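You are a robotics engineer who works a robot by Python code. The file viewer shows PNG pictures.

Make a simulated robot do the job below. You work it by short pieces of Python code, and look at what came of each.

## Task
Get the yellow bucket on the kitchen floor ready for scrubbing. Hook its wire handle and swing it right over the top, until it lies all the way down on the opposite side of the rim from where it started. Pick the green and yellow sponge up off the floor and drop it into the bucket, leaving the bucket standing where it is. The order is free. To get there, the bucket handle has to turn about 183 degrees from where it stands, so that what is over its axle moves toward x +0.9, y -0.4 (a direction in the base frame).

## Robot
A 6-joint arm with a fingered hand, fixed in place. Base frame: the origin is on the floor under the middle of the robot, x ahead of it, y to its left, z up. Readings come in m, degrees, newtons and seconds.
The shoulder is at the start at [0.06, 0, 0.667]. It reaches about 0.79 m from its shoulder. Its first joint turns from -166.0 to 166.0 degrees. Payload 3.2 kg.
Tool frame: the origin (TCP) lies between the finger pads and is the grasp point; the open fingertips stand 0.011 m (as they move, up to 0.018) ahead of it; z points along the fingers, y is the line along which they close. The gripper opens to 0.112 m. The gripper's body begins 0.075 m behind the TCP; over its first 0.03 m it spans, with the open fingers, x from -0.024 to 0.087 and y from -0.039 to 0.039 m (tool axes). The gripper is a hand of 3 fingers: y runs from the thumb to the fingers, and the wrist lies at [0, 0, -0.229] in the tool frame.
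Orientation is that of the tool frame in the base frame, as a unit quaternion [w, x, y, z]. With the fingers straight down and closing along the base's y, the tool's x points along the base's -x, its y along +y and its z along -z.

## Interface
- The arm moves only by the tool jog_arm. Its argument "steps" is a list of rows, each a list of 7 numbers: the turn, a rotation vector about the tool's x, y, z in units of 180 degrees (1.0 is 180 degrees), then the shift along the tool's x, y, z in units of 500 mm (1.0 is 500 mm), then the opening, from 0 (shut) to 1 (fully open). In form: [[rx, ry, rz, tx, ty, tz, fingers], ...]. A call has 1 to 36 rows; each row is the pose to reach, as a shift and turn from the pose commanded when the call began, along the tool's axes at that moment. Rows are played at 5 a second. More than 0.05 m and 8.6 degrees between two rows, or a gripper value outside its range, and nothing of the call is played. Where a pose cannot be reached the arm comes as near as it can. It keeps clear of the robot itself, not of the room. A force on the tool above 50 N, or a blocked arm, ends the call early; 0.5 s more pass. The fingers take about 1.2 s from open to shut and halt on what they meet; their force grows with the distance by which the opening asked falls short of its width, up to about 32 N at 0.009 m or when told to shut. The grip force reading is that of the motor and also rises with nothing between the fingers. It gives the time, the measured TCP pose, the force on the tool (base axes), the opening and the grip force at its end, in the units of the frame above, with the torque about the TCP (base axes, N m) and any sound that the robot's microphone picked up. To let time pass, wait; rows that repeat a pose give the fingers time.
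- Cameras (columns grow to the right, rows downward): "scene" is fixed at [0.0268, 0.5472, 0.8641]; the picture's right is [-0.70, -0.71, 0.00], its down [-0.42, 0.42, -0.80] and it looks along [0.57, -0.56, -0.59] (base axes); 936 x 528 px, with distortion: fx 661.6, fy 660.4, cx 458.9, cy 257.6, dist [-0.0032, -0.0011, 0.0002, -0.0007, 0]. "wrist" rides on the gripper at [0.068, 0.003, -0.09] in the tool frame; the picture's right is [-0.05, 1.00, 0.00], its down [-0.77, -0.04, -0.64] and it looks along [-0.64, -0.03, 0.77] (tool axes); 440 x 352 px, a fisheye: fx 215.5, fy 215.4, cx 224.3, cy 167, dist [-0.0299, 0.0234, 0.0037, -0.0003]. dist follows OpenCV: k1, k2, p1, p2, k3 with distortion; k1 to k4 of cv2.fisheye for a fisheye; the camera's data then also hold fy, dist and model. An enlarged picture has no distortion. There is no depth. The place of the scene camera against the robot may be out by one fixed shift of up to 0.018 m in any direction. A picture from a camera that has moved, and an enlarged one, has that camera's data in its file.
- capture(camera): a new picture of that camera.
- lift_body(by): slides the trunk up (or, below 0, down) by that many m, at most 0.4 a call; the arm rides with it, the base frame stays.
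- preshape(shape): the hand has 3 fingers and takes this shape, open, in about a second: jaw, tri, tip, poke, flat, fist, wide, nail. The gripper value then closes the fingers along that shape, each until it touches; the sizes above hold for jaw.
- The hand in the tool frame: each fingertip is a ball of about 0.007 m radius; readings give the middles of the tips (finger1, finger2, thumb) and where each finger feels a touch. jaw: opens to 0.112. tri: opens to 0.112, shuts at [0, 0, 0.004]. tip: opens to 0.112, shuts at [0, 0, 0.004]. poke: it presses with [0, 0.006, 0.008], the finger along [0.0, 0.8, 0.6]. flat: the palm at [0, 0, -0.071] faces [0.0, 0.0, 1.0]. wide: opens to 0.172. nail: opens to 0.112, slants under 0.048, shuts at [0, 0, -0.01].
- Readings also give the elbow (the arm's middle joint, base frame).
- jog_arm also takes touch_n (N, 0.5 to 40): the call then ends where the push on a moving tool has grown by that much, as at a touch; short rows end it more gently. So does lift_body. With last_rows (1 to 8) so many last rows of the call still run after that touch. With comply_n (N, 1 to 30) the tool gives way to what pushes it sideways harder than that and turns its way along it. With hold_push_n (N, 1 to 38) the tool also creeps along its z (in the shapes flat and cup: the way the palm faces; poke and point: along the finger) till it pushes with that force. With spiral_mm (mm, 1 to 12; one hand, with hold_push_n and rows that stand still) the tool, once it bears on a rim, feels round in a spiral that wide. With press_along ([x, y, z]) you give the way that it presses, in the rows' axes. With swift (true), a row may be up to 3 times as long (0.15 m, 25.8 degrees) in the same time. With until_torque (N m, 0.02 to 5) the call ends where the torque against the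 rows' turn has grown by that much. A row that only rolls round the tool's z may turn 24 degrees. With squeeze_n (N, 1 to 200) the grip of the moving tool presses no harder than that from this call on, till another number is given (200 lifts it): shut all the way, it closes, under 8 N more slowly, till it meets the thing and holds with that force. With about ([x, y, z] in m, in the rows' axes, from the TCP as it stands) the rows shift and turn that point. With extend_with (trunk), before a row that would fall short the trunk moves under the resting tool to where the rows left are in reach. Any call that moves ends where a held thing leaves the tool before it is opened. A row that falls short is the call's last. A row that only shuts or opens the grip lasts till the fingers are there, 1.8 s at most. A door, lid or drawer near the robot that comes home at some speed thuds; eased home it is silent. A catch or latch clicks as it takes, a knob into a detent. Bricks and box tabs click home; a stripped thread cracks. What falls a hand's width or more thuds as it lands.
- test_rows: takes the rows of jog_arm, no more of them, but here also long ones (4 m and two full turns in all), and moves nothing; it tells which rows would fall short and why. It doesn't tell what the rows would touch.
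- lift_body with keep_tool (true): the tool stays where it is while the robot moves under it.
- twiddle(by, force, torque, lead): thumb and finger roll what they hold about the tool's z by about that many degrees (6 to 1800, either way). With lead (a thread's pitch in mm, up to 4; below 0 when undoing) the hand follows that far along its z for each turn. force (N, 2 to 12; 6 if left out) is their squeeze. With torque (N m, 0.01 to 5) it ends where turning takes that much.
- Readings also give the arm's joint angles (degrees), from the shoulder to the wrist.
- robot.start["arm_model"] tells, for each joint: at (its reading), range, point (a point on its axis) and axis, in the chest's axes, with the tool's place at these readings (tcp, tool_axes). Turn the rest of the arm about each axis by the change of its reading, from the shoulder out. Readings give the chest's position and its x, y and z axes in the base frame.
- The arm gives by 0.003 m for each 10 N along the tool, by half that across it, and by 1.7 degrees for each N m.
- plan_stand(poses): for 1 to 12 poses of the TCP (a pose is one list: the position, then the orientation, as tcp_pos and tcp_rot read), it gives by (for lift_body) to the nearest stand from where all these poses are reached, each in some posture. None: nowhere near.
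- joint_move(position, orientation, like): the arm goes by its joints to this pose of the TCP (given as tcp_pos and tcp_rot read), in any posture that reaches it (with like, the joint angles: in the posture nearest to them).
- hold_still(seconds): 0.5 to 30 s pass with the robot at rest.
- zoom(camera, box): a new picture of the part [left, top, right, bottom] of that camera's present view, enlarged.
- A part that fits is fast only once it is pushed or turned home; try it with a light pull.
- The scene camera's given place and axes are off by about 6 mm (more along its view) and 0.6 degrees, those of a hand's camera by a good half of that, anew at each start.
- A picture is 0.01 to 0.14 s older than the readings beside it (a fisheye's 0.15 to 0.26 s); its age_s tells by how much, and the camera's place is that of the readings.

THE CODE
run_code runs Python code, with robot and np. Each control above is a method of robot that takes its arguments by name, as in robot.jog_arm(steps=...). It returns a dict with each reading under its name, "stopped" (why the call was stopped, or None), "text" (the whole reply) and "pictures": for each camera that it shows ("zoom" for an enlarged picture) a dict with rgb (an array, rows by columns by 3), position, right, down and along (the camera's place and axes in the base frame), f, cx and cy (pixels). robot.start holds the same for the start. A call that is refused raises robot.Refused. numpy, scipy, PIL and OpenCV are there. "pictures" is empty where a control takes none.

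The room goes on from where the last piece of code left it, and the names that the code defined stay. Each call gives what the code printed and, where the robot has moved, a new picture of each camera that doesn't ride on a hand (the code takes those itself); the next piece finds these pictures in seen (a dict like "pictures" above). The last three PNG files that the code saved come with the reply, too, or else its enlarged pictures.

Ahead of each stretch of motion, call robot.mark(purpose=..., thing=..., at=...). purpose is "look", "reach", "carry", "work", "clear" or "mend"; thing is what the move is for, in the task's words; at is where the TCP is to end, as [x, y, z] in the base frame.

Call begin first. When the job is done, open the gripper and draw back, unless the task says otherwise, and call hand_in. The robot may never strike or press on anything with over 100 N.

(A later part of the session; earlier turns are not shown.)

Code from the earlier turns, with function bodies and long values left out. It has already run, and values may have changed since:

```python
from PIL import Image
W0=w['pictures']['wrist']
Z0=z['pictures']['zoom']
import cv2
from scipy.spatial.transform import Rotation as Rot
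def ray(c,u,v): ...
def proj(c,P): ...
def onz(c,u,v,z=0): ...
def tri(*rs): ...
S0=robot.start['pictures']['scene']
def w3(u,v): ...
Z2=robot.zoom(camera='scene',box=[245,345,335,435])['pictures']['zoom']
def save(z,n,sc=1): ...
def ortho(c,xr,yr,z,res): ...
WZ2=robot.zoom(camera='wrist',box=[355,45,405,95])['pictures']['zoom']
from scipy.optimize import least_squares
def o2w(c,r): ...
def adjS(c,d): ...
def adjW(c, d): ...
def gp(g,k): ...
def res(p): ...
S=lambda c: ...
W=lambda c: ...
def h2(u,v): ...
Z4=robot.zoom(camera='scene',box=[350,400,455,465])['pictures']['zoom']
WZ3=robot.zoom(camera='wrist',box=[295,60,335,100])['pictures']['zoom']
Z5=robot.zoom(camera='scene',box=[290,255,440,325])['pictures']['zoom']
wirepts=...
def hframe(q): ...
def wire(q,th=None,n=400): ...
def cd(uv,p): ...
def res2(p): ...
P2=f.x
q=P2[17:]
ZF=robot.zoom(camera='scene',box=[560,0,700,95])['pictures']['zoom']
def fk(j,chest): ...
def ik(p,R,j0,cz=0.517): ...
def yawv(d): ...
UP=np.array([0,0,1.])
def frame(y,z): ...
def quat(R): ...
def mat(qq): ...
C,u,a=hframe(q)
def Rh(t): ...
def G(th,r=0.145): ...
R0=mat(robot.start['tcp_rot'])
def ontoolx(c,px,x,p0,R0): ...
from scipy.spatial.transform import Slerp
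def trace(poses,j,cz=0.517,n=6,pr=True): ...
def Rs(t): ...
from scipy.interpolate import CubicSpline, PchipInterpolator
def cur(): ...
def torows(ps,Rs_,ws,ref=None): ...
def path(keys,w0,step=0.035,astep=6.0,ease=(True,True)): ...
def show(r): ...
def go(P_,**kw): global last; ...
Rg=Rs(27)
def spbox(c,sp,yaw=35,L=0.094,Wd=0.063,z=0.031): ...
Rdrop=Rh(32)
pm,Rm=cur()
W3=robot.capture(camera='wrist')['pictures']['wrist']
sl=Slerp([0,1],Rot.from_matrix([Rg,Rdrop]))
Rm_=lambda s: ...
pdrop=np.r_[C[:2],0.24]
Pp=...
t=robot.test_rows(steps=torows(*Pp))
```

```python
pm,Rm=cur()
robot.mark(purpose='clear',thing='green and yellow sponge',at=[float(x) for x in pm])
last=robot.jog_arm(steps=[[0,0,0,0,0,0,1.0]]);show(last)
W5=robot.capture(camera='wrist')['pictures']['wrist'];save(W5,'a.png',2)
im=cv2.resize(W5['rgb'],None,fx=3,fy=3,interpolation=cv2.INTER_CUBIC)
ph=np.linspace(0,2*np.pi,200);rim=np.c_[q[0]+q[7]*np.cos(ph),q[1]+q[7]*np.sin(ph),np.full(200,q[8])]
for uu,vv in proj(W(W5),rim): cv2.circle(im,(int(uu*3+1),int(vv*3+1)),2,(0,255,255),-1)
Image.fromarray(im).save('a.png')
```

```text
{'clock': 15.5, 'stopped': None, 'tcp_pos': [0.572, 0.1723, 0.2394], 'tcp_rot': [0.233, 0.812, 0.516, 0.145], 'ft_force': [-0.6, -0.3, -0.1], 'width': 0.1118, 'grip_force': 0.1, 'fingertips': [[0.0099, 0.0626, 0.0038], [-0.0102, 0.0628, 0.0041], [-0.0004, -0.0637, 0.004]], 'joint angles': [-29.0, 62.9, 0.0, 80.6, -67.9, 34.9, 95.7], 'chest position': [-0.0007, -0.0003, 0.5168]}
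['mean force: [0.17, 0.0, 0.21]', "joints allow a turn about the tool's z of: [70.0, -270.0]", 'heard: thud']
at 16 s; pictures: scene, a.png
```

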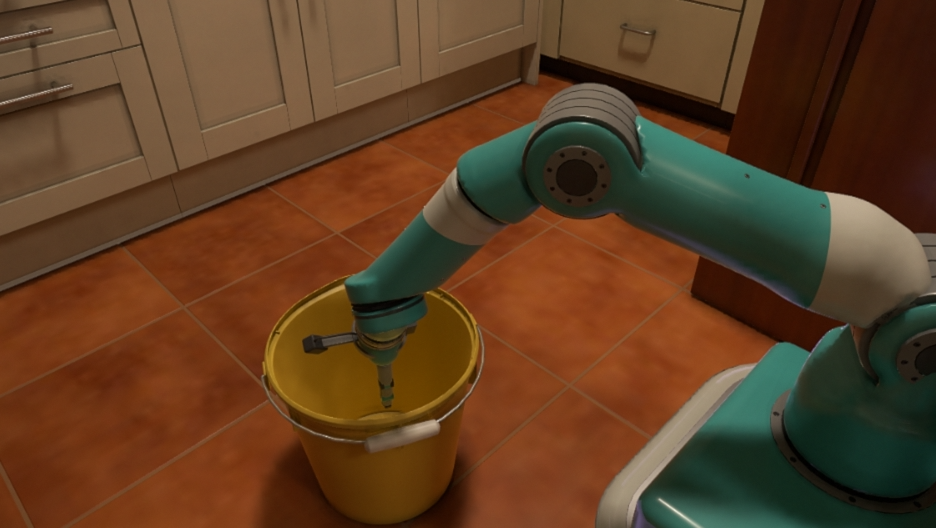

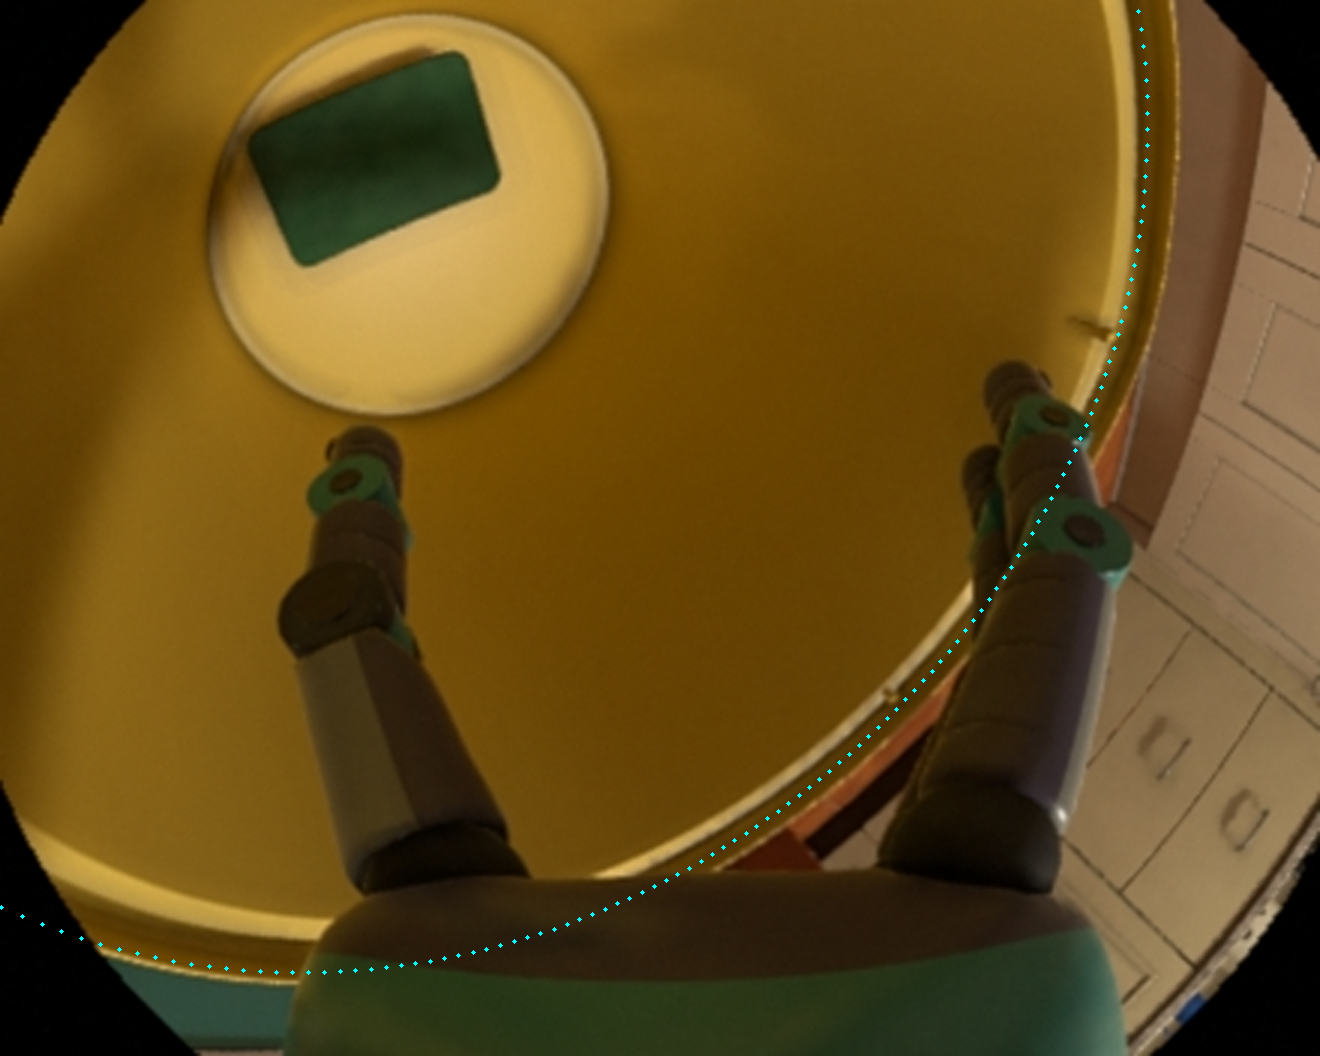

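```python
def loc(Pw): d=np.array(Pw)-np.r_[C[:2],0];return np.array([d@u,d@a,d[2]])
for px in [(110,955),(200,975),(290,981),(735,866),(800,825),(900,740),(1105,445),(1150,350),(1172,230),(1178,100)]:
    o,d=ray(W(W5),*w3(*px));out=[]
    for rad in(0.137,0.147):
        oo=o[:2]-C[:2];A_=d[:2]@d[:2];B_=oo@d[:2];t=(-B_+np.sqrt(B_**2-A_*(oo@oo-rad**2)))/A_;out.append(loc(o+t*d))
    print(px,out)
print('spout tip',tri(ray(S(Z5),408,165),ray(W(W5),*w3(1152,343))))
print(loc(tri(ray(S(Z5),408,165),ray(W(W5),*w3(1152,343)))[0]))
print('rib',loc(tri(ray(S(Z5),388,219),ray(W(W5),*w3(1112,335)))[0]))
for z in(0.263,0.266,0.269): print(z,loc(onz(S(Z4),440,118,z)),loc(onz(S(Z4),448,150,z)))
ZB=robot.zoom(camera='scene',box=[240,255,510,528])['pictures']['zoom'];save(ZB,'a.png')
print(np.abs(ZB['rgb'].astype(int)-Z0['rgb']).mean())
```

```text
(110, 955) [array([-0.1331, -0.0324,  0.2627]), array([-0.1411, -0.0411,  0.258 ])]
(200, 975) [array([-0.1265, -0.0526,  0.2631]), array([-0.1333, -0.062 ,  0.2589])]
(290, 981) [array([-0.1159, -0.073 ,  0.263 ]), array([-0.1213, -0.083 ,  0.2592])]
(735, 866) [array([ 0.0017, -0.137 ,  0.2679]), array([ 0.0038, -0.147 ,  0.2656])]
(800, 825) [array([ 0.0265, -0.1344,  0.2689]), array([ 0.0297, -0.144 ,  0.2667])]
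(900, 740) [array([ 0.0669, -0.1196,  0.2691]), array([ 0.0719, -0.1282,  0.2669])]
(1105, 445) [array([ 0.1342, -0.0276,  0.2687]), array([ 0.1434, -0.0325,  0.2663])]
(1150, 350) [array([0.1369, 0.0052, 0.2713]), array([0.147 , 0.0016, 0.2688])]
(1172, 230) [array([0.131 , 0.04  , 0.2695]), array([0.1419, 0.0383, 0.2666])]
(1178, 100) [array([0.1166, 0.0719, 0.2685]), array([0.128 , 0.0722, 0.2651])]
spout tip (array([0.7049, 0.1057, 0.2653]), [0.0065, 0.0065])
[ 0.1497 -0.0035  0.2653]
rib [0.1389 0.0005 0.2569]
0.263 [-0.1327  0.0013  0.263 ] [-0.1387  0.0017  0.263 ]
0.266 [-0.1352  0.0018  0.266 ] [-0.1412  0.0023  0.266 ]
0.269 [-0.1377  0.0023  0.269 ] [-0.1437  0.0028  0.269 ]
6.040609123308743
at 16 s; pictures: a.png
```

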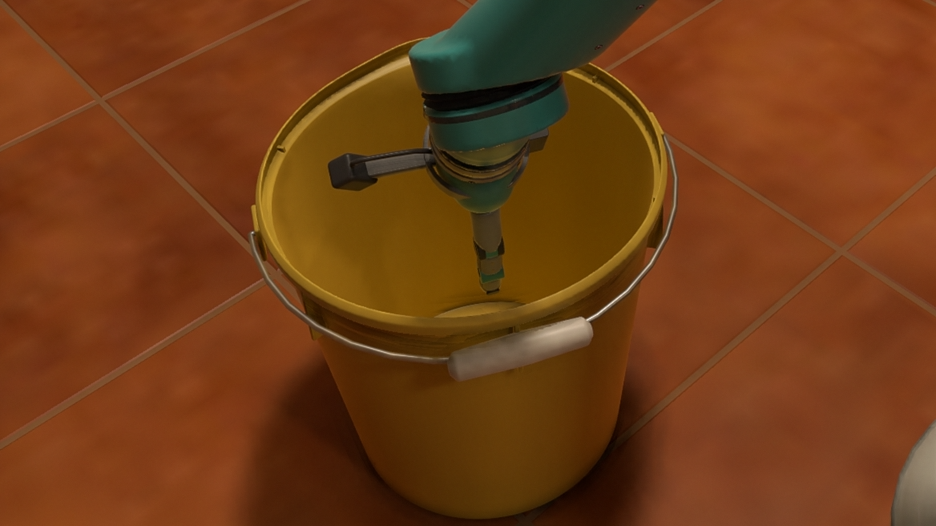

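```python
def camtool(c):
    # wrist picture in tool axes
    c=dict(W(W0));p0_,R0_=np.array(robot.start['tcp_pos']),mat(robot.start['tcp_rot'])
    c['position']=R0_.T@(c['position']-p0_)
    for k in('right','down','along'): c[k]=R0_.T@c[k]
    return c
WT=camtool(W0)
def tx(px,x): o,d=ray(WT,*px);return o+d*(x-o[0])/d[0]
print('w=.072',[tx(h2(*p),x)[1:] for p,x in[((250,325),.009),((198,415),.0095),((672,272),.0185),((726,356),.0185)]])
print('w=.112',[tx(w3(*p),x)[1:] for p,x in[((345,481),.009),((325,603),.0095),((1053,415),.0185),((1083,531),.0185)]])
```

```text
w=.072 [array([-0.0525, -0.01  ]), array([-0.0541, -0.0404]), array([ 0.053 , -0.0072]), array([ 0.0522, -0.0375])]
w=.112 [array([-0.0598, -0.0076]), array([-0.0508, -0.0366]), array([ 0.0611, -0.009 ]), array([ 0.0515, -0.0368])]
at 16 s; pictures: none, as the robot has not moved
```

```python
AOFF=0.018
def wpos(uu,zz,aa=AOFF): return np.r_[C[:2],0]+u*uu+a*aa+UP*zz
def thumbkey(uu,zz,tau,w,aa=AOFF):
    R=Rh(tau);return (wpos(uu,zz,aa)-R@np.array([0,-(w/2+0.0075),0.0035]),R,w)
keys=[thumbkey(-0.080,0.268,36,0.108,0.005),thumbkey(-0.135,0.300,42,0.10,0.012),thumbkey(-0.182,0.278,47,0.092),thumbkey(-0.187,0.238,50,0.086),thumbkey(-0.175,0.214,50,0.084)]
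Pp=path(keys,0.112,step=0.028)
for p,R,w in zip(*Pp):
    th=loc(p+R@np.array([0,-(w/2+.0075),.0035]));fi=loc(p+R@np.array([0,(w/2+.007),.004]))
    print(th,fi,round(np.hypot(th[0]+0.138,th[2]-0.262),3),round(np.hypot(th[0]+0.1445,th[2]-0.2375),3))
t=robot.test_rows(steps=torows(*Pp));print(t['text'])
if 'every row is in reach' in t['text']:
    robot.mark(purpose='reach',thing='wire handle of the yellow bucket',at=[float(x) for x in keys[-1][0]])
    go(Pp);cmd=keys[-1][:2];print(cmd[0],quat(cmd[1]))
    W6=robot.capture(camera='wrist')['pictures']['wrist'];save(W6,'a.png',3)
    Z6=robot.zoom(camera='scene',box=[320,380,480,500])['pictures']['zoom'];save(Z6,'b.png')
```

```text
[-0.0531  0.0007  0.213 ] [0.054  0.0008 0.2799] 0.098 0.095
[-0.0594  0.0018  0.2329] [0.0458 0.0019 0.3012] 0.084 0.085
[-0.0708  0.0036  0.2556] [0.0311 0.0036 0.3259] 0.068 0.076
[-0.0848  0.0057  0.2731] [0.0133 0.0057 0.3454] 0.054 0.069
[-0.1049  0.0083  0.2893] [-0.0119  0.0083  0.3635] 0.043 0.065
[-0.1279  0.0111  0.2994] [-0.0407  0.0111  0.3752] 0.039 0.064
[-0.152   0.0143  0.2968] [-0.0705  0.0143  0.3737] 0.037 0.06
[-0.1763  0.0175  0.2848] [-0.1007  0.0175  0.3623] 0.045 0.057
[-0.185   0.018   0.2663] [-0.1153  0.018   0.3438] 0.047 0.05
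[-0.187   0.018   0.2379] [-0.122   0.018   0.3145] 0.055 0.042
[-0.1803  0.018   0.2211] [-0.1163  0.018   0.2965] 0.059 0.039
[-0.175  0.018  0.214] [-0.1113  0.018   0.2891] 0.061 0.039
every row is in reach
fingertips at the last pose, as now bent (base frame): [[0.491, 0.242, 0.298], [0.483, 0.224, 0.298], [0.413, 0.268, 0.202]]
{'clock': 18.6, 'stopped': None, 'tcp_pos': [0.448, 0.2521, 0.2531], 'tcp_rot': [0.357, 0.766, 0.484, 0.228], 'ft_force': [0.2, -0.4, -0.7], 'width': 0.0826, 'grip_force': 0.1, 'fingertips': [[0.0103, 0.0469, 0.005], [-0.0098, 0.0468, 0.0046], [0.0005, -0.0487, 0.0037]], 'joint angles': [-55.0, 60.9, 0.0, 98.5, -97.7, 58.2, 137.5], 'chest position': [-0.0007, -0.0003, 0.5168]}
["joints allow a turn about the tool's z of: [30.0, -310.0]"]
[0.4465 0.2508 0.2542] [np.float64(0.35672404271294234), np.float64(0.7649971783100523), np.float64(0.48597646241451636), np.float64(0.22661454610696383)]
at 19 s; pictures: scene, a.png, b.png
```

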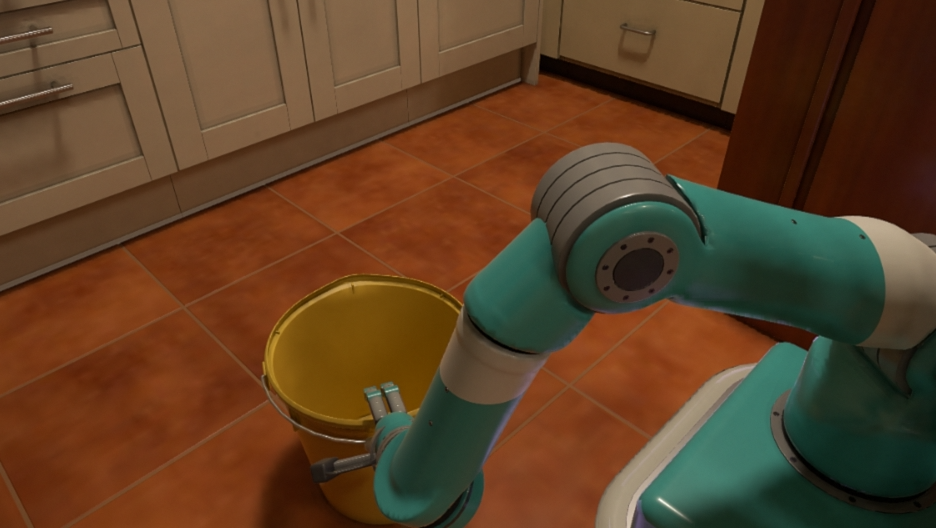

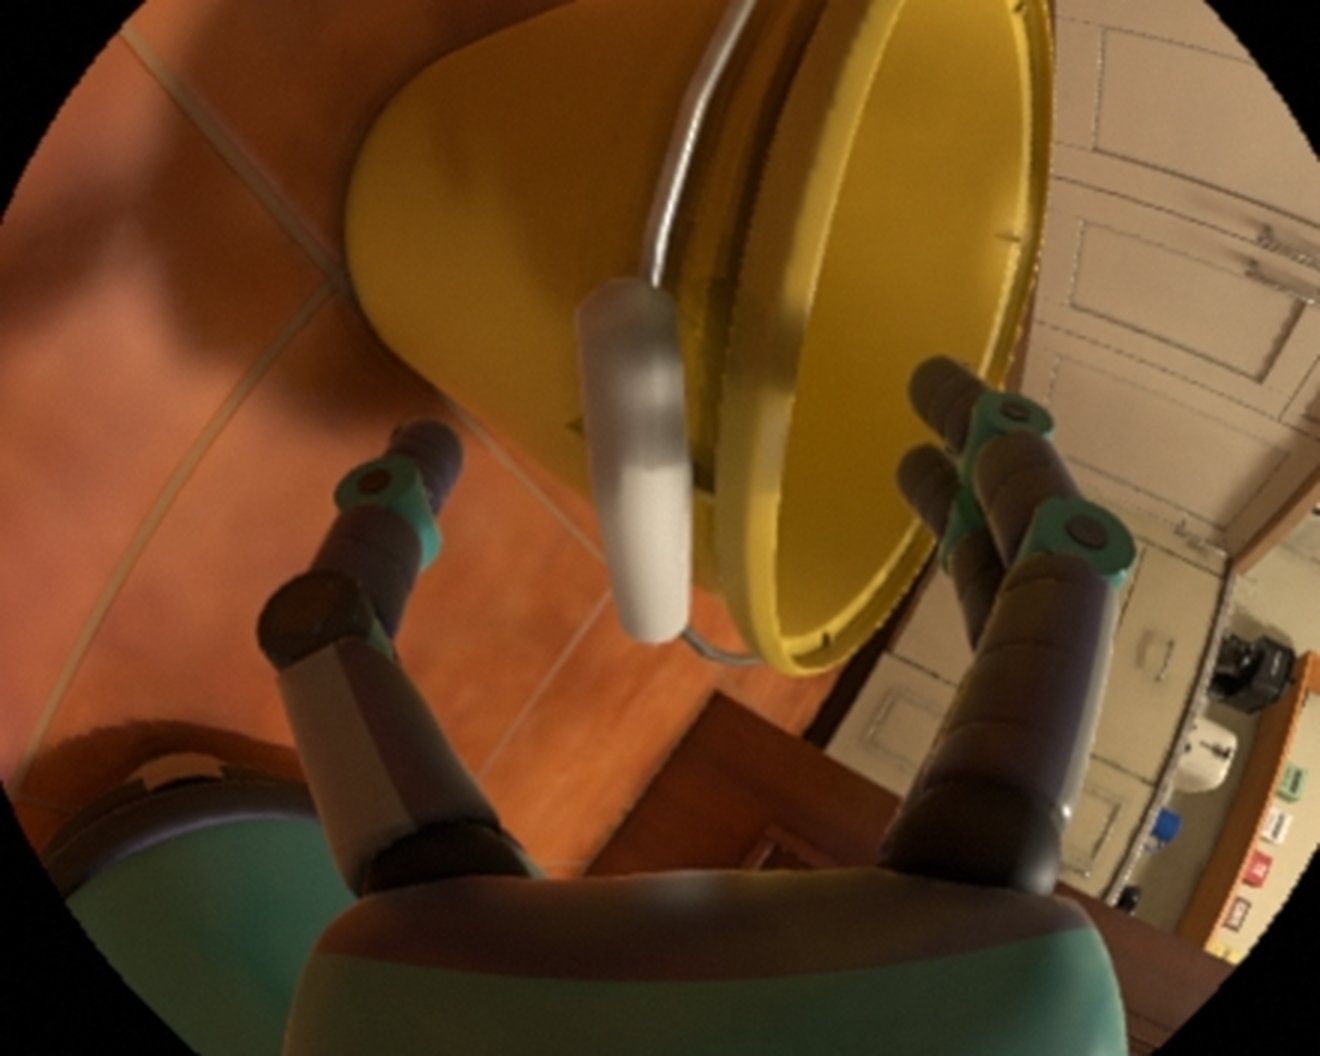

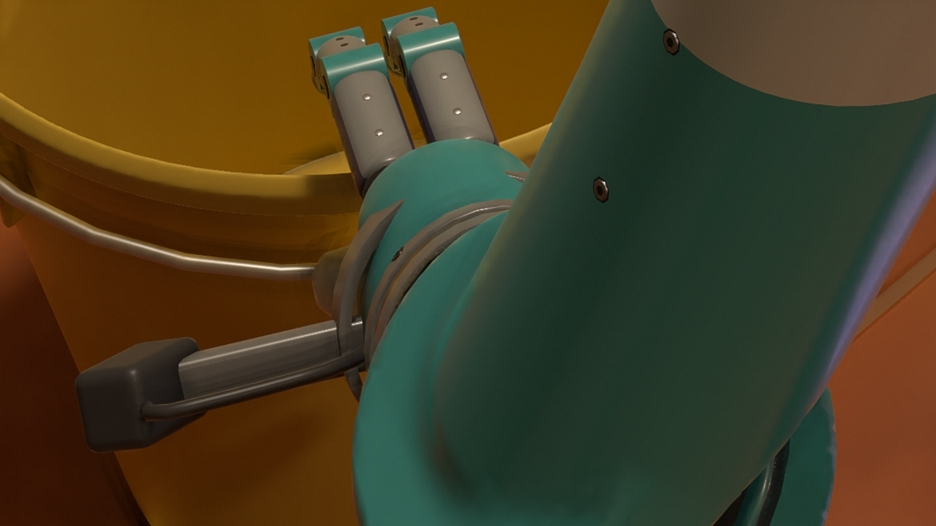

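```python
print('w=.083',[tx(w3(*p),x)[1:] for p,x in[((374,482),.009),((310,612),.0095),((1015,410),.0185),((1086,531),.0185)]])
print('tips',tx(w3(427,455),0.0005),tx(w3(942,388),.0103),tx(w3(926,474),-.0098))
W6=robot.capture(camera='wrist')['pictures']['wrist']
W6z=robot.zoom(camera='wrist',box=[105,60,305,240])['pictures']['zoom']
print(W6['position'],W6z['position'])
def overlay(c,sc,th=-3.4,name='a.png'):
    im=cv2.resize(c['rgb'],None,fx=sc,fy=sc,interpolation=cv2.INTER_CUBIC)
    ph=np.linspace(0,2*np.pi,300)
    sets=[(np.c_[q[0]+.140*np.cos(ph),q[1]+.140*np.sin(ph),np.full(300,.2525)],(255,0,0)),(np.c_[q[0]+.138*np.cos(ph),q[1]+.138*np.sin(ph),np.full(300,.265)],(255,0,255)),(wire(q,np.radians(th),120),(0,255,255))]
    for aa in(-.04,0,.018,.04):
        sets.append((G(th,0.1445)+a*aa+0.0095*(np.outer(np.cos(ph[::8]),u)+np.outer(np.sin(ph[::8]),UP)),(0,255,0)))
    for pts,col in sets:
        for (uu,vv),pp in zip(proj(W(c),pts),pts):
            if (pp-c['position'])@c['along']>0.01 and abs(uu)<5000 and abs(vv)<5000: cv2.circle(im,(int((uu+.5)*sc),int((vv+.5)*sc)),2,col,-1)
    Image.fromarray(im).save(name)
overlay(W6z,2.5)
```

```text
w=.083 [array([-0.0534, -0.0084]), array([-0.0528, -0.0383]), array([ 0.0541, -0.0077]), array([ 0.0519, -0.0369])]
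tips [ 0.0005 -0.0518  0.0111] [0.0103 0.0499 0.0133] [-0.0098  0.05    0.0122]
[0.4161 0.3397 0.3125] [0.4161 0.3397 0.3125]
at 19 s; pictures: a.png
```

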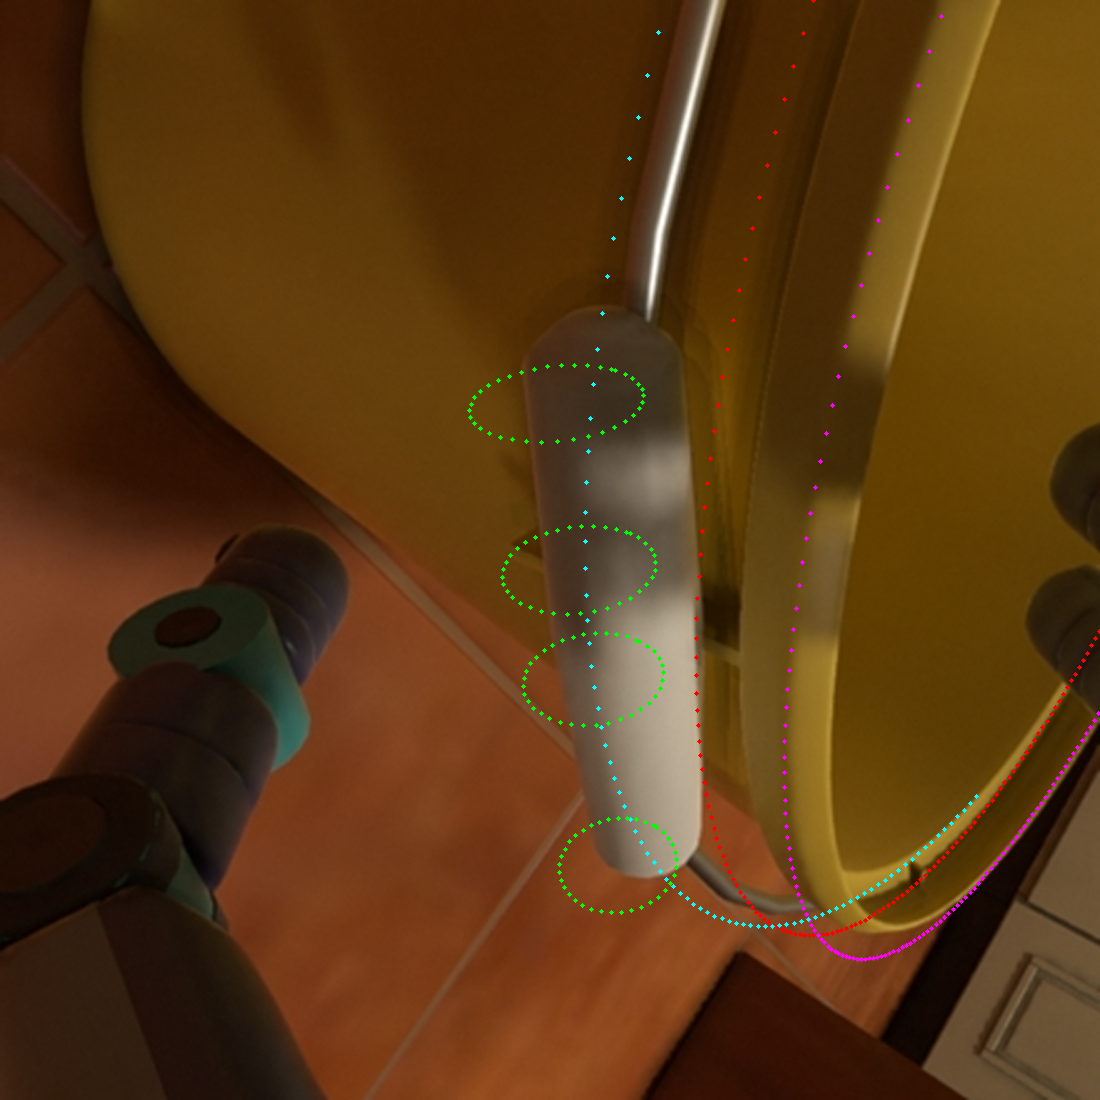

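```python
T1=robot.zoom(camera='wrist',box=[110,125,170,185])['pictures']['zoom'];save(T1,'a.png',2)
T2=robot.zoom(camera='wrist',box=[285,110,360,185])['pictures']['zoom'];save(T2,'b.png',2)
save(W6z,'c.png',2.5)
st6=dict(last)
print(T1['f'],T2['f'],W6z['f'])
pm,Rm=cur();print(Rm.T@(W6['position']-pm),R0.T@(W0['position']-np.array(robot.start['tcp_pos'])))
```

```text
1285.9 940.1 389.3
[ 0.0658  0.0029 -0.0888] [ 0.0689  0.0002 -0.0886]
at 19 s; pictures: a.png, b.png, c.png
```

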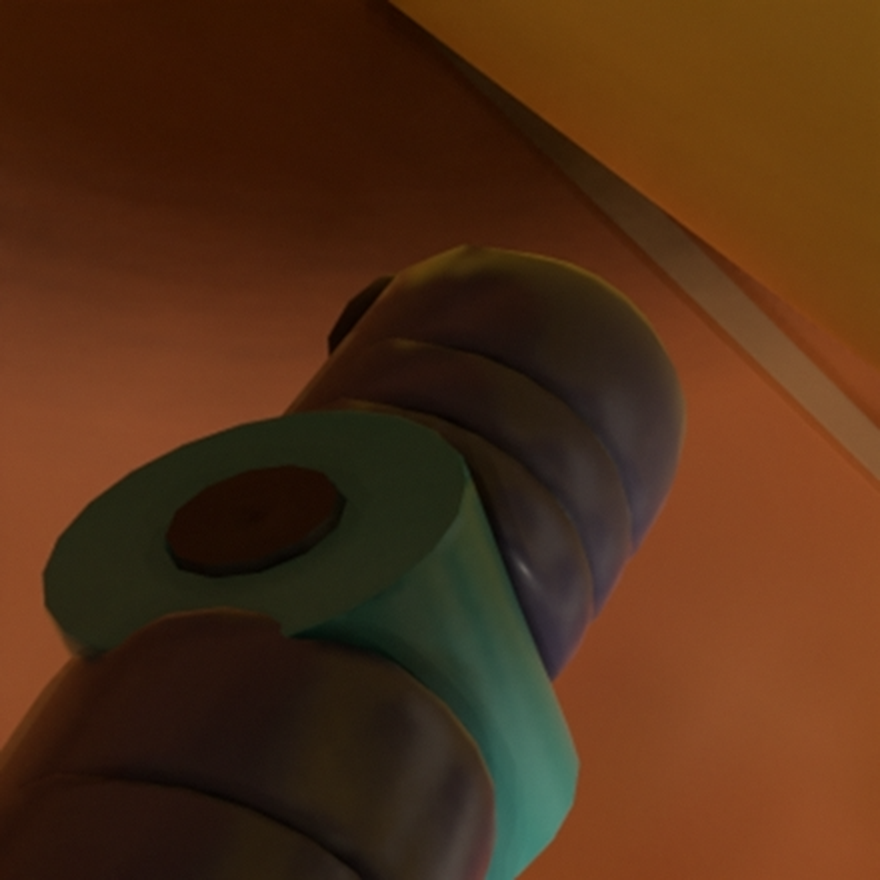

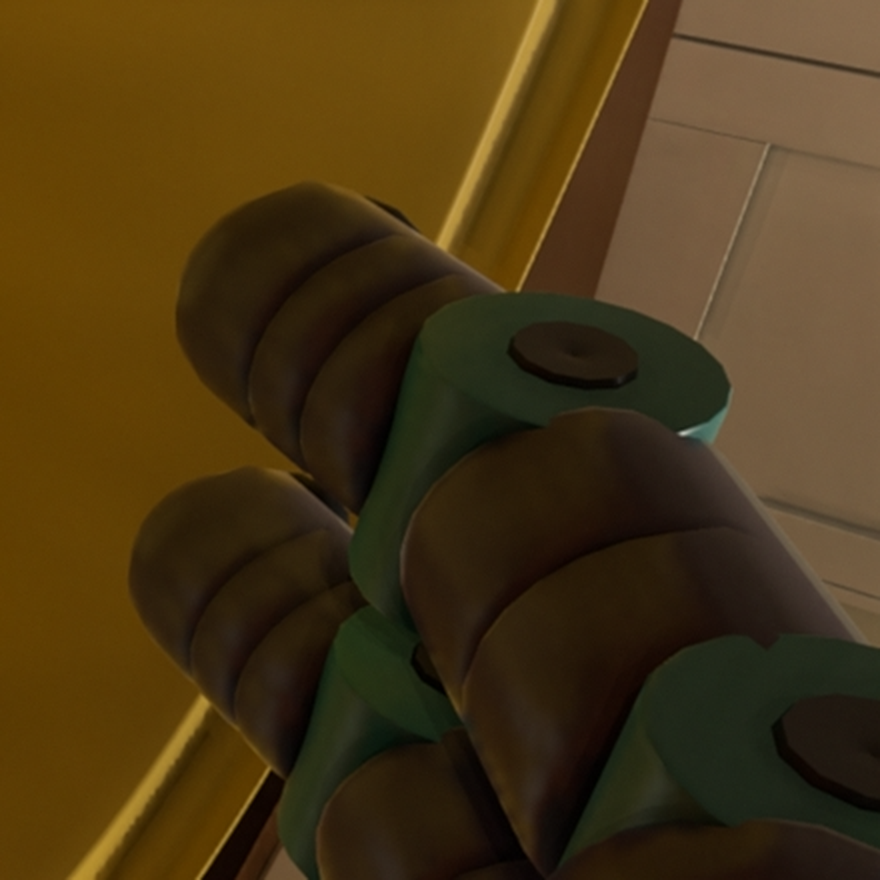

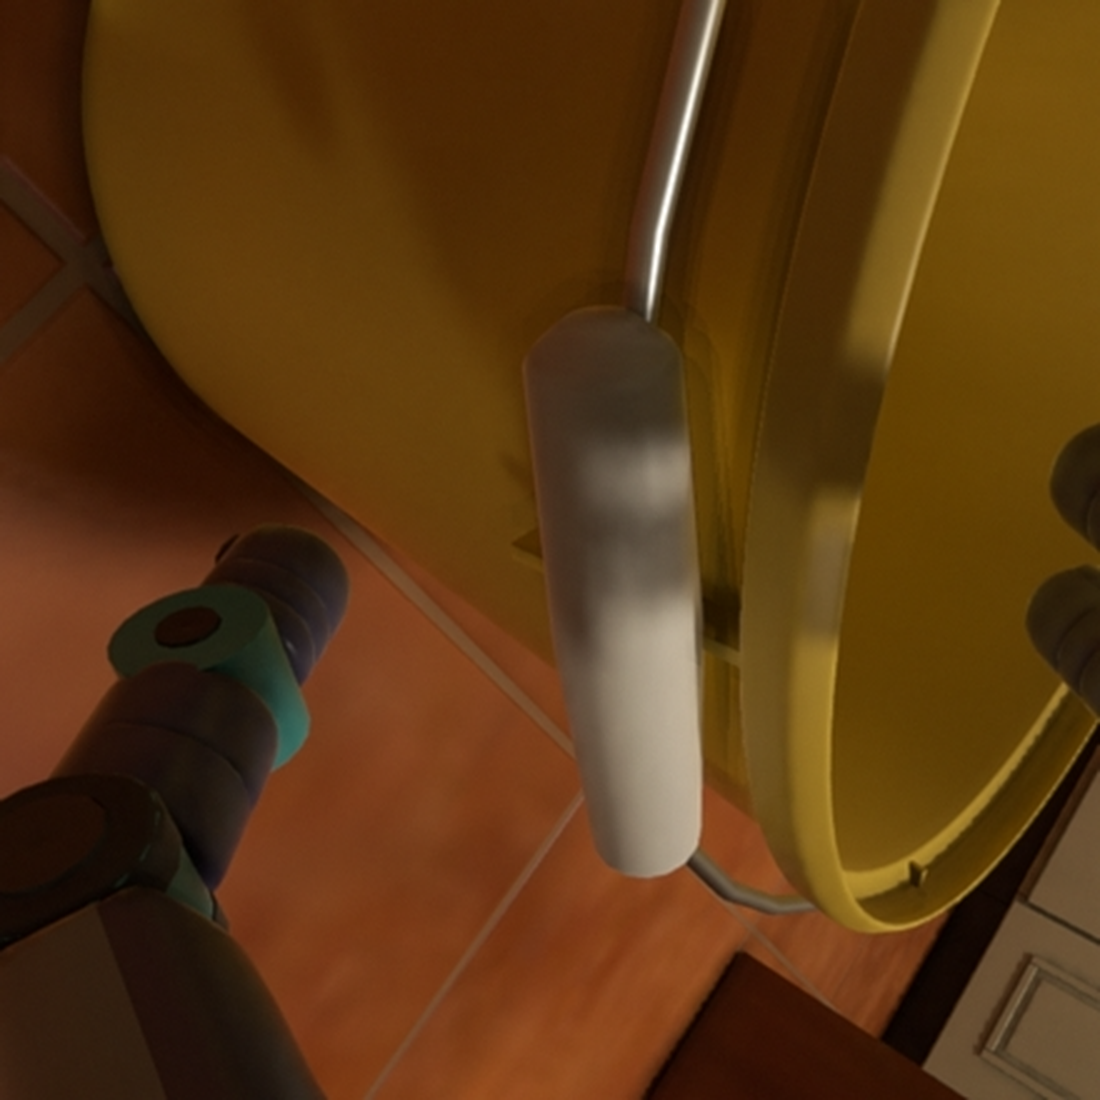

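```python
def toolcam(c):
    c=dict(c);b=camtool(W0);b0=dict(W0);R0_=mat(robot.start['tcp_rot'])
    c['position']=np.array([0.068,0.003,-0.09])
    for k in('right','down','along'): c[k]=R0_.T@np.array(W0[k])
    return c
tipobs=[(T1,h2(522,415),st6['fingertips'][2]),(T2,h2(305,315),st6['fingertips'][0]),(T2,h2(240,580),st6['fingertips'][1])]
for c,px,tp in tipobs:
    o,d=ray(toolcam(c),*px);tp=np.array(tp);print(tp-(o+d*((tp-o)@d)))
h25=lambda x,y:((x+.5)/2.5-.5,(y+.5)/2.5-.5)
w6wire=[h25(*p) for p in[(702,5),(672,130),(650,240),(643,315),(700,862),(735,893),(775,905),(805,905)]]
gripedges=[('W',W6z,[h25(*p) for p in[(525,370),(541,550),(565,700),(593,840),(684,370),(697,560),(703,700),(701,830)]]),
 ('S',Z4,[(200,299),(450,233),(710,160),(225,429),(480,362),(745,280)]),
 ('W',WZ2,[h2(*p) for p in[(360,326),(450,385),(540,460)]])]
rimlow=[('W',W6z,[h25(*p) for p in[(856,10),(800,220),(762,430),(741,660),(750,780)]]),('S',Z4,[(20,232),(160,237),(320,222),(450,193),(650,122),(800,30)])]
rimin=[('W',W6z,[h25(*p) for p in[(998,5),(920,250),(862,490),(834,700),(833,820)]]),('S',Z4,[(20,156),(160,161),(320,146),(450,115),(600,68),(700,17)])]
rimfar=[('W',W5,[w3(*p) for p in[(110,955),(200,975),(290,981),(735,866),(800,825),(900,740)]]),('S',Z0,[(290,118),(590,65),(620,83)])]
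def shiftc(c,d): c=dict(c);c['position']=c['position']+d;return c
def res3(p):
    r=list(res(p[:17]));q=p[17:26];e=p[26:]
    # e: grip reach, grip radius, rim low z, rim top z, rim inner r, pose noise of W6 (3), of W5 (3)
    def cam(t,c):
        if t=='S': return adjS(c,p[:6])
        d=e[5:8] if c is W6z else e[8:11] if c is W5 else np.zeros(3)
        return shiftc(adjW(c,p[6:12]),d)
    r+=list(e[5:11]/0.001)
    Cc,uu,aa=hframe(q);Wr=wire(q)
    def curve(sets,pts3,sig):
        out=[]
        for t,c,pts in sets:
            c=cam(t,c)
            for x in pts:
                o,d=ray(c,*x);A_=pts3[:-1];B_=pts3[1:]
                v=A_-o;perp=v-np.outer(v@d,d);w_=(B_-A_);wp=w_-np.outer(w_@d,d)
                tt=np.clip(-(perp*wp).sum(1)/np.maximum((wp*wp).sum(1),1e-12),0,1);dd=perp+wp*tt[:,None];n_=np.linalg.norm(dd,axis=1);i=np.argmin(n_)
                out.append(n_[i]*np.sign(np.cross(d,w_[i])@dd[i])/sig)
        return out
    r+=curve(wirepts+[('W',W6z,w6wire)],Wr,0.0008)
    ph=np.linspace(0,2*np.pi,300)
    circ=lambda rad,z:np.c_[q[0]+rad*np.cos(ph),q[1]+rad*np.sin(ph),np.full(300,z)]
    r+=curve(rimlow,circ(q[7],e[2]),0.0007)+curve(rimin,circ(e[4],e[3]),0.0007)+curve(rimfar,circ(q[7]-0.002,e[3]),0.0012)
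    g0=Cc+e[0]*(-uu*np.cos(q[6])+UP*np.sin(q[6]))
    for t,c,pts in gripedges:
        c=cam(t,c)
        for x in pts:
            o,d=ray(c,*x);n_=np.cross(d,aa);n_/=np.linalg.norm(n_);r.append((abs((g0-o)@n_)-e[1])/0.0005)
    r+=list((proj(cam('S',Z2),Wr[0])[0]-[305,185])/4)
    r+=list((proj(cam('W',WZ3),Wr[-1])[0]-h2(338,565))/2)
    r+=list((proj(cam('S',Z4),g0)[0]-[466,295])/8)
    for c,px,tp in tipobs:
        o,d=ray(adjW(toolcam(c),p[6:12]),*px);tp=np.array(tp);r+=list((tp-(o+d*((tp-o)@d)))/0.0012)
    for tip,px in zip(robot.start['fingertips'],[(342,437),(263,413),(633,277)]):
        r+=list((proj(adjS(ZF,p[:6]),np.array(robot.start['tcp_pos'])+R0@np.array(tip))[0]-px)/7)
    r+=list((proj(cam('W',W6z),gp(p[12:17],(0,1)))[0]-h25(572,790))/1e3)
    r.append((q[8]-0.26)/0.01)
    return np.array(r)
f=least_squares(res3,np.r_[P2,0.1445,0.0095,0.2525,0.265,0.135,np.zeros(6)],loss='soft_l1',x_scale=0.01);P3=f.x
print(P3[:17]);print(P3[17:26],np.degrees(P3[17:26][[3,6]]));print(P3[26:]);print(np.round(f.fun,1))
```

```text
[-0.002  -0.0019 -0.0024]
[-0.0021 -0.0022 -0.0001]
[-0.0029 -0.0029 -0.0008]
[ 0.0164 -0.008  -0.002  -0.0035 -0.0057 -0.0101 -0.0025  0.0017  0.0013
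 -0.0069  0.0024  0.0018  0.4742 -0.1654  0.339   0.3797 -0.0027]
[ 0.5747  0.1684  0.2458 -0.4461  0.1459  0.1448 -0.0633  0.1373  0.26  ] [-25.5624  -3.6284]
[ 0.1442  0.0092  0.2508  0.2644  0.1351  0.0001 -0.0004  0.0009 -0.0003
  0.0004 -0.001 ]
[-0.8 -0.2  0.7 -0.5  0.2  0.2 -0.3  0.1  0.6 -0.   0.   0.3  0.4  0.2
  0.2  0.7 -0.2 -0.6 -0.2  0.1 -0.5  0.   0.4  0.2  0.6  0.8  0.1  0.2
  0.4  0.2 -0.1  0.1  0.2 -0.5  1.5 -0.7 -0.2 -0.5 -0.8 -1.4 -1.   0.7
  0.5 -1.7  0.6  0.4  0.1 -0.4  0.9 -0.3  0.4 -1.   0.5  0.  -0.2 -0.5
 -0.4  0.1 -0.3 -0.5  0.1 -0.3 -0.2 -0.6  0.9  0.   0.3  0.4  0.2  0.2
  0.3 -0.4 -0.  -0.1  0.3 -0.5  0.1 -0.7 -0.4  0.  -0.3 -0.1 -0.1  0.6
  0.3 -0.1  0.1  0.1 -0.2 -0.   0.4  0.1 -0.1 -0.3 -0.2 -0.   0.3 -0.2
  0.4 -0.1 -0.2 -0.3 -0.1 -0.3  0.2  0.   0.   0.6 -0.3  0.1  0.1  0.3
  0.8 -0.6 -1.1 -0.8 -0.4  0.6 -0.1 -1.1  1.6  1.5 -0.5 -0.3  1.1  1.4
 -0.7  0.2 -0.6 -0.3 -0.3  1.1 -0.8 -0.2  1.  -2.1 -0.7 -0.7 -0.5 -1.
  1.1 -0.4 -0.3 -0.3 -0.4  0.6  0.1  0.3 -0.2 -0.4  0.   0.1 -0.2 -0.2
  0.3 -0.1  0.1 -0.2 -0.2  0. ]
at 19 s; pictures: none, as the robot has not moved
```

```python
dS,dW=P3[:6],P3[6:12];q=P3[17:26];C,u,a=hframe(q);RG=0.1442
WT=adjW(toolcam(W0),dW)
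print('w=.083',[tx(w3(*p),x)[1:] for p,x in[((374,482),.009),((310,612),.0095),((1015,410),.0185),((1086,531),.0185)]])
print('w=.112',[tx(w3(*p),x)[1:] for p,x in[((345,481),.009),((325,603),.0095),((1053,415),.0185),((1083,531),.0185)]])
print('spout',loc(tri(ray(S(Z5),408,165),ray(W(W5),*w3(1152,343)))[0]))
def digit(w,slant=20):
    tip=np.array([w/2+0.0073,0.004]);s=np.radians(slant*min(1,(0.112-w)/0.03))
    dj=tip+0.0145*np.array([np.sin(s),-np.cos(s)]);b=np.array([0.023,-0.076]);l1,l2=0.046,0.028
    d=np.linalg.norm(dj-b);an=np.arctan2(*(dj-b))+np.arccos(np.clip((l1*l1+d*d-l2*l2)/(2*l1*d),-1,1))
    return np.array([b,b+l1*np.array([np.sin(an),np.cos(an)]),dj,tip])
print(digit(0.083),digit(0.008))
def hand2d(t,tau,w,slant=20):
    tau=np.radians(tau);Y=np.array([np.cos(tau),np.sin(tau)]);Zv=np.array([np.sin(tau),-np.cos(tau)]);out=[]
    D=digit(w,slant)
    for sg in(-1,1):
        pts=np.vstack([np.linspace(D[i],D[i+1],12) for i in range(3)]);out.append(t+np.outer(sg*pts[:,0],Y)+np.outer(pts[:,1],Zv))
    pl=np.linspace([-.02,-.079],[.02,-.079],12);out.append(t+np.outer(pl[:,0],Y)+np.outer(pl[:,1],Zv))
    rad=np.r_[np.full(12,.009),np.linspace(.009,.0075,12),np.linspace(.0075,.007,12)]
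    return np.vstack(out),np.r_[rad,rad,np.full(12,.008)]
def YZ(tau): tau=np.radians(tau);return np.array([np.cos(tau),np.sin(tau)]),np.array([np.sin(tau),-np.cos(tau)])
def g2(th): th=np.radians(th);return np.array([-RG*np.cos(th),C[2]+RG*np.sin(th)])
def kt(uu,zz,tau,w): Y,Zv=YZ(tau);return np.r_[np.array([uu,zz])+Y*(w/2+.0073)-Zv*.004,tau,w]
def kg(th,gy,gz,tau,w): Y,Zv=YZ(tau);return np.r_[g2(th)-Y*gy-Zv*gz,tau,w]
def dense(K,ns):
    t=np.r_[0,np.cumsum(ns)];return PchipInterpolator(t,np.array(K))(np.arange(1,t[-1]+1))
def sim(rows,err=(0,0),slant=20,th=-3.6,pr=False):
    log=[];minrim=1;jam=0;maxfall=0
    for i,(A_,B_) in enumerate(zip(rows[:-1],rows[1:])):
        for s_ in np.linspace(0,1,21)[1:]:
            k=A_+(B_-A_)*s_;H,rad=hand2d(k[:2]+err,k[2],k[3],slant)
            gap=lambda t_:(np.linalg.norm(H-g2(t_),axis=1)-rad-.0092).min()
            if gap(th)<0:
                c=[d for d in np.arange(-6,6,.1) if gap(th+d)>=0 and th+d>=-3.7]
                if c: th+=min(c,key=abs)
                else: jam+=1
            sg=-1 if th<90 else 1;t0=th
            while -3.6<th+sg*.1<183.6 and gap(th+sg*.1)>=0: th+=sg*.1
            maxfall=max(maxfall,abs(th-t0))
            rimp=np.array([[-.1361,.251],[-.1361,.257],[-.1361,.263],[-.134,.2644],[.134,.2644],[.140,.2644],[.147,.2644]])
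            rc=(np.linalg.norm(H[:,None]-rimp[None],axis=2)-rad[:,None]).min();minrim=min(minrim,rc)
        Y,Zv=YZ(k[2]);g=g2(th)-k[:2]-err
        log.append(round(th))
        if pr: print(i,k,round(th,1),np.round([g@Y,g@Zv],3),round(rc,4))
    return log,round(minrim,4),jam,round(maxfall,1)
pm,Rm=cur();l=loc(cmd[0]);k0=np.array([l[0],l[2],50,0.084]);print(l,loc(pm))
K=[k0,kt(-0.150,0.212,50,.084),kt(-0.147,0.232,50,.084),kt(-0.147,0.262,50,.084),kt(-0.141,0.2755,50,.080),kt(-0.122,0.287,50,.072),
   kg(38,-0.018,-0.026,51,.052),kg(58,-0.011,-0.038,52,.026),kg(78,-0.005,-0.042,53,.008),kg(98,0,-0.042,55,.006),kg(118,0,-0.042,58,.006),kg(136,-0.002,-0.040,60,.008),
   kg(150,-0.014,-0.032,61,.030),kt(0.148,0.279,62,.048),kt(0.130,0.2765,62,.055),kt(0.110,0.279,62,.06)]
ns=[3,2,3,2,2,2,3,3,3,3,3,3,3,3,3]
rows2=np.vstack([k0,dense(K,ns)])
print(sim(rows2,pr=True))
for e in[(.003,0),(-.003,0),(0,.003),(0,-.003),(-.005,0)]: print(e,sim(rows2,np.array(e)))
print(sim(rows2,slant=0));print(sim(rows2,slant=40))
```

```text
w=.083 [array([-0.0508, -0.0136]), array([-0.0502, -0.042 ]), array([ 0.0502, -0.0142]), array([ 0.0482, -0.0414])]
w=.112 [array([-0.0569, -0.0128]), array([-0.0484, -0.0403]), array([ 0.0567, -0.0155]), array([ 0.0477, -0.0413])]
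spout [ 0.1526 -0.005   0.2613]
[[ 0.023  -0.076 ]
 [ 0.0474 -0.037 ]
 [ 0.0536 -0.0097]
 [ 0.0488  0.004 ]] [[ 0.023  -0.076 ]
 [ 0.034  -0.0313]
 [ 0.0163 -0.0096]
 [ 0.0113  0.004 ]]
[-0.1512  0.019   0.2542] [-0.1504  0.0208  0.2531]
0 [-0.1373  0.2529 50.      0.084 ] -3.6 [-0.017  0.005] 0.0323
1 [-0.1269  0.2524 50.      0.084 ] -3.6 [-0.023 -0.003] 0.0365
2 [-0.1214  0.2523 50.      0.084 ] -3.6 [-0.026 -0.007] 0.0339
3 [-0.1193  0.2598 50.      0.084 ] -3.6 [-0.034 -0.004] 0.0266
4 [-0.1184  0.2723 50.      0.084 ] 1.1 [-0.035 -0.004] 0.0149
5 [-0.1184  0.2829 50.      0.084 ] 5.2 [-0.035 -0.004] 0.0068
6 [-0.1184  0.2935 50.      0.084 ] 9.2 [-0.034 -0.003] 0.0041
7 [-0.1184  0.3023 50.      0.084 ] 12.5 [-0.034 -0.001] 0.0039
8 [-0.1169  0.3089 50.      0.0827] 15.5 [-0.033 -0.001] 0.0039
9 [-0.1137  0.3143 50.      0.08  ] 18.4 [-0.033 -0.003] 0.0061
10 [-0.1065  0.3186 50.      0.0768] 21.7 [-0.033 -0.008] 0.0097
11 [-0.0972  0.3227 50.      0.072 ] 26.1 [-0.031 -0.016] 0.0182
12 [-0.0901  0.3272 50.3986  0.0629] 30.6 [-0.028 -0.021] 0.0287
13 [-0.0821  0.3322 51.      0.052 ] 35.3 [-0.025 -0.026] 0.0408
14 [-0.0701  0.339  51.3654  0.0427] 40.8 [-0.024 -0.031] 0.0532
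15 [-0.0551  0.3468 51.6827  0.0338] 47.8 [-0.021 -0.036] 0.0659
16 [-0.0397  0.3533 52.      0.026 ] 55.2 [-0.018 -0.04 ] 0.08
17 [-0.0246  0.3588 52.3086  0.0184] 62.0 [-0.015 -0.043] 0.0949
18 [-0.0091  0.3635 52.6173  0.0116] 68.8 [-0.013 -0.044] 0.1105
19 [ 0.0066  0.3655 53.      0.008 ] 74.8 [-0.011 -0.047] 0.1239
20 [ 0.0224  0.3654 53.5383  0.0069] 80.1 [-0.01  -0.051] 0.1358
21 [ 0.0384  0.3651 54.2247  0.0063] 85.5 [-0.009 -0.055] 0.1263
22 [ 0.0545  0.3645 55.      0.006 ] 104.8 [ 0.007 -0.026] 0.1144
23 [ 0.0712  0.3619 55.9556  0.006 ] 112.1 [ 0.005 -0.024] 0.1015
24 [ 0.0881  0.3568 57.0444  0.006 ] 119.9 [ 0.003 -0.021] 0.0877
25 [ 0.1033  0.3508 58.      0.006 ] 127.8 [-0.    -0.017] 0.0754
26 [ 0.1169  0.3435 58.7753  0.0062] 132.6 [-0.003 -0.021] 0.0638
27 [ 0.1292  0.3349 59.4617  0.0069] 137.9 [-0.005 -0.023] 0.0526
28 [ 0.1394  0.3277 60.      0.008 ] 142.1 [-0.007 -0.025] 0.0446
29 [ 0.1485  0.3224 60.3827  0.0128] 145.8 [-0.011 -0.028] 0.0372
30 [ 0.1563  0.318  60.6914  0.0216] 149.5 [-0.015 -0.028] 0.0291
31 [ 0.1597  0.3146 61.      0.03  ] 152.4 [-0.017 -0.027] 0.0222
32 [ 0.1596  0.3118 61.4074  0.0369] 154.9 [-0.018 -0.023] 0.0162
33 [ 0.1594  0.3095 61.8148  0.0433] 157.3 [-0.02  -0.019] 0.0108
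34 [ 0.1592  0.3085 62.      0.048 ] 158.8 [-0.021 -0.017] 0.0076
35 [ 0.1561  0.3086 62.      0.0509] 159.6 [-0.021 -0.013] 0.0067
36 [ 0.1496  0.3088 62.      0.0531] 160.5 [-0.02  -0.005] 0.0059
37 [ 0.1428  0.3091 62.      0.055 ] 161.6 [-0.019  0.003] 0.0057
38 [ 0.1368  0.31   62.      0.0569] 183.6 [-0.061  0.041] 0.009
39 [ 0.1305  0.3117 62.      0.0585] 183.6 [-0.06   0.047] 0.0145
40 [ 0.124   0.3138 62.      0.06  ] 183.6 [-0.059  0.054] 0.0211
([-4, -4, -4, -4, 1, 5, 9, 12, 15, 18, 22, 26, 31, 35, 41, 48, 55, 62, 69, 75, 80, 85, 105, 112, 120, 128, 133, 138, 142, 146, 149, 152, 155, 157, 159, 160, 160, 162, 184, 184, 184], np.float64(0.0033), 0, np.float64(18.8))
(0.003, 0) ([-4, -4, -4, -4, 2, 6, 10, 13, 16, 19, 22, 27, 31, 36, 41, 49, 56, 63, 70, 76, 81, 87, 106, 114, 122, 128, 133, 138, 142, 146, 149, 152, 155, 157, 158, 159, 160, 161, 163, 184, 184], np.float64(0.0004), 0, np.float64(18.4))
(-0.003, 0) ([-4, -4, -4, -4, 1, 5, 9, 12, 15, 18, 21, 25, 30, 35, 40, 47, 54, 61, 68, 74, 79, 84, 90, 111, 118, 126, 132, 138, 142, 146, 149, 152, 155, 157, 159, 160, 161, 163, 184, 184, 184], np.float64(0.0056), 0, np.float64(18.5))
(0, 0.003) ([-4, -4, -4, -3, 2, 6, 10, 14, 17, 20, 23, 27, 32, 36, 42, 48, 56, 63, 70, 76, 81, 86, 105, 113, 121, 126, 131, 136, 141, 144, 148, 151, 154, 156, 157, 158, 159, 160, 164, 184, 184], np.float64(0.0039), 0, np.float64(19.7))
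(0, -0.003) ([-4, -4, -4, -4, 0, 4, 8, 11, 14, 17, 21, 25, 30, 34, 40, 47, 55, 61, 68, 74, 79, 84, 104, 112, 119, 127, 134, 139, 143, 147, 151, 154, 156, 159, 160, 161, 162, 163, 184, 184, 184], np.float64(0.0023), 0, np.float64(17.3))
(-0.005, 0) ([-4, -4, -4, -4, 0, 4, 8, 11, 14, 18, 21, 25, 29, 34, 40, 46, 53, 60, 67, 73, 78, 84, 89, 110, 117, 125, 132, 138, 142, 146, 149, 152, 155, 158, 159, 160, 161, 164, 184, 184, 184], np.float64(0.0058), 0, np.float64(18.3))
([-4, -4, -4, -3, 2, 6, 10, 13, 16, 19, 23, 28, 32, 37, 42, 48, 56, 63, 70, 76, 81, 86, 103, 110, 118, 125, 130, 136, 140, 144, 148, 151, 153, 155, 157, 157, 159, 162, 184, 184, 184], np.float64(0.0033), 0, np.float64(18.8))
([-4, -4, -4, -4, 1, 5, 9, 12, 15, 18, 21, 27, 31, 35, 41, 48, 55, 62, 69, 75, 80, 85, 107, 115, 123, 130, 135, 140, 144, 147, 151, 154, 156, 159, 161, 161, 161, 162, 184, 184, 184], np.float64(0.0033), 0, np.float64(18.8))
at 19 s; pictures: none, as the robot has not moved
```

```python
AOFF=0.019
def to3(rows): return [wpos(r[0],r[1],AOFF) for r in rows],[Rh(r[2]) for r in rows],[r[3] for r in rows]
def go2(rows,**kw):
    global last,cmd
    P_=to3(rows);st=torows(*P_,ref=cmd)
    last=robot.jog_arm(steps=st,**kw);show(last)
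    if last['stopped'] is None: cmd=(P_[0][-1],P_[1][-1])
    pm,Rm=cur();print('err',loc(pm)-loc(cmd[0]),'thumb',loc(pm+Rm@np.array(last['fingertips'][2])))
rowsA=dense([k0,kt(-0.166,0.2125,50,.084),kt(-0.1495,0.2135,50,.084),kt(-0.147,0.219,50,.084)],[1,2,1])
print(rowsA)
robot.mark(purpose='reach',thing='wire handle of the yellow bucket',at=[float(x) for x in to3(rowsA)[0][-1]])
go2(rowsA)
W7z=robot.zoom(camera='wrist',box=[105,60,305,240])['pictures']['zoom']
def overlay(c,sc,th=-3.6,name='a.png'):
    im=cv2.resize(c['rgb'],None,fx=sc,fy=sc,interpolation=cv2.INTER_CUBIC)
    ph=np.linspace(0,2*np.pi,300)
    sets=[(np.c_[q[0]+q[7]*np.cos(ph),q[1]+q[7]*np.sin(ph),np.full(300,.2508)],(255,0,0)),(np.c_[q[0]+.1351*np.cos(ph),q[1]+.1351*np.sin(ph),np.full(300,.2644)],(255,0,255)),(wire(q,np.radians(th),120),(0,255,255))]
    for aa in(-.04,0,AOFF,.04):
        sets.append((G(th,RG)+a*aa+0.0092*(np.outer(np.cos(ph[::8]),u)+np.outer(np.sin(ph[::8]),UP)),(0,255,0)))
    cc=W(c) if np.linalg.norm(c['position']-S0['position'])>0.01 else S(c)
    for pts,col in sets:
        for (uu,vv),pp in zip(proj(cc,pts),pts):
            if (pp-c['position'])@c['along']>0.01 and abs(uu)<5000 and abs(vv)<5000: cv2.circle(im,(int((uu+.5)*sc),int((vv+.5)*sc)),2 if sc>2 else 1,col,-1)
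    Image.fromarray(im).save(name)
overlay(W7z,2.5)
```

```text
[[-0.1374  0.2528 50.      0.084 ]
 [-0.1274  0.2531 50.      0.084 ]
 [-0.1209  0.2538 50.      0.084 ]
 [-0.1184  0.2593 50.      0.084 ]]
{'clock': 19.8, 'stopped': None, 'tcp_pos': [0.4763, 0.2368, 0.2591], 'tcp_rot': [0.358, 0.767, 0.482, 0.227], 'ft_force': [-0.7, -0.2, -0.1], 'width': 0.084, 'grip_force': 0.0, 'fingertips': [[0.0106, 0.0493, 0.0036], [-0.0099, 0.0486, 0.0049], [0.0004, -0.05, 0.0031]], 'joint angles': [-50.4, 60.5, 0.0, 96.9, -99.3, 56.5, 135.3], 'chest position': [-0.0007, -0.0003, 0.5168]}
['touch: [-, -, [0.0008, -0.0433, -0.0069]]', "joints allow a turn about the tool's z of: [30.0, -300.0]"]
err [ 0.0001  0.0002 -0.0002] thumb [-0.1479  0.0198  0.2187]
at 20 s; pictures: scene, a.png
```

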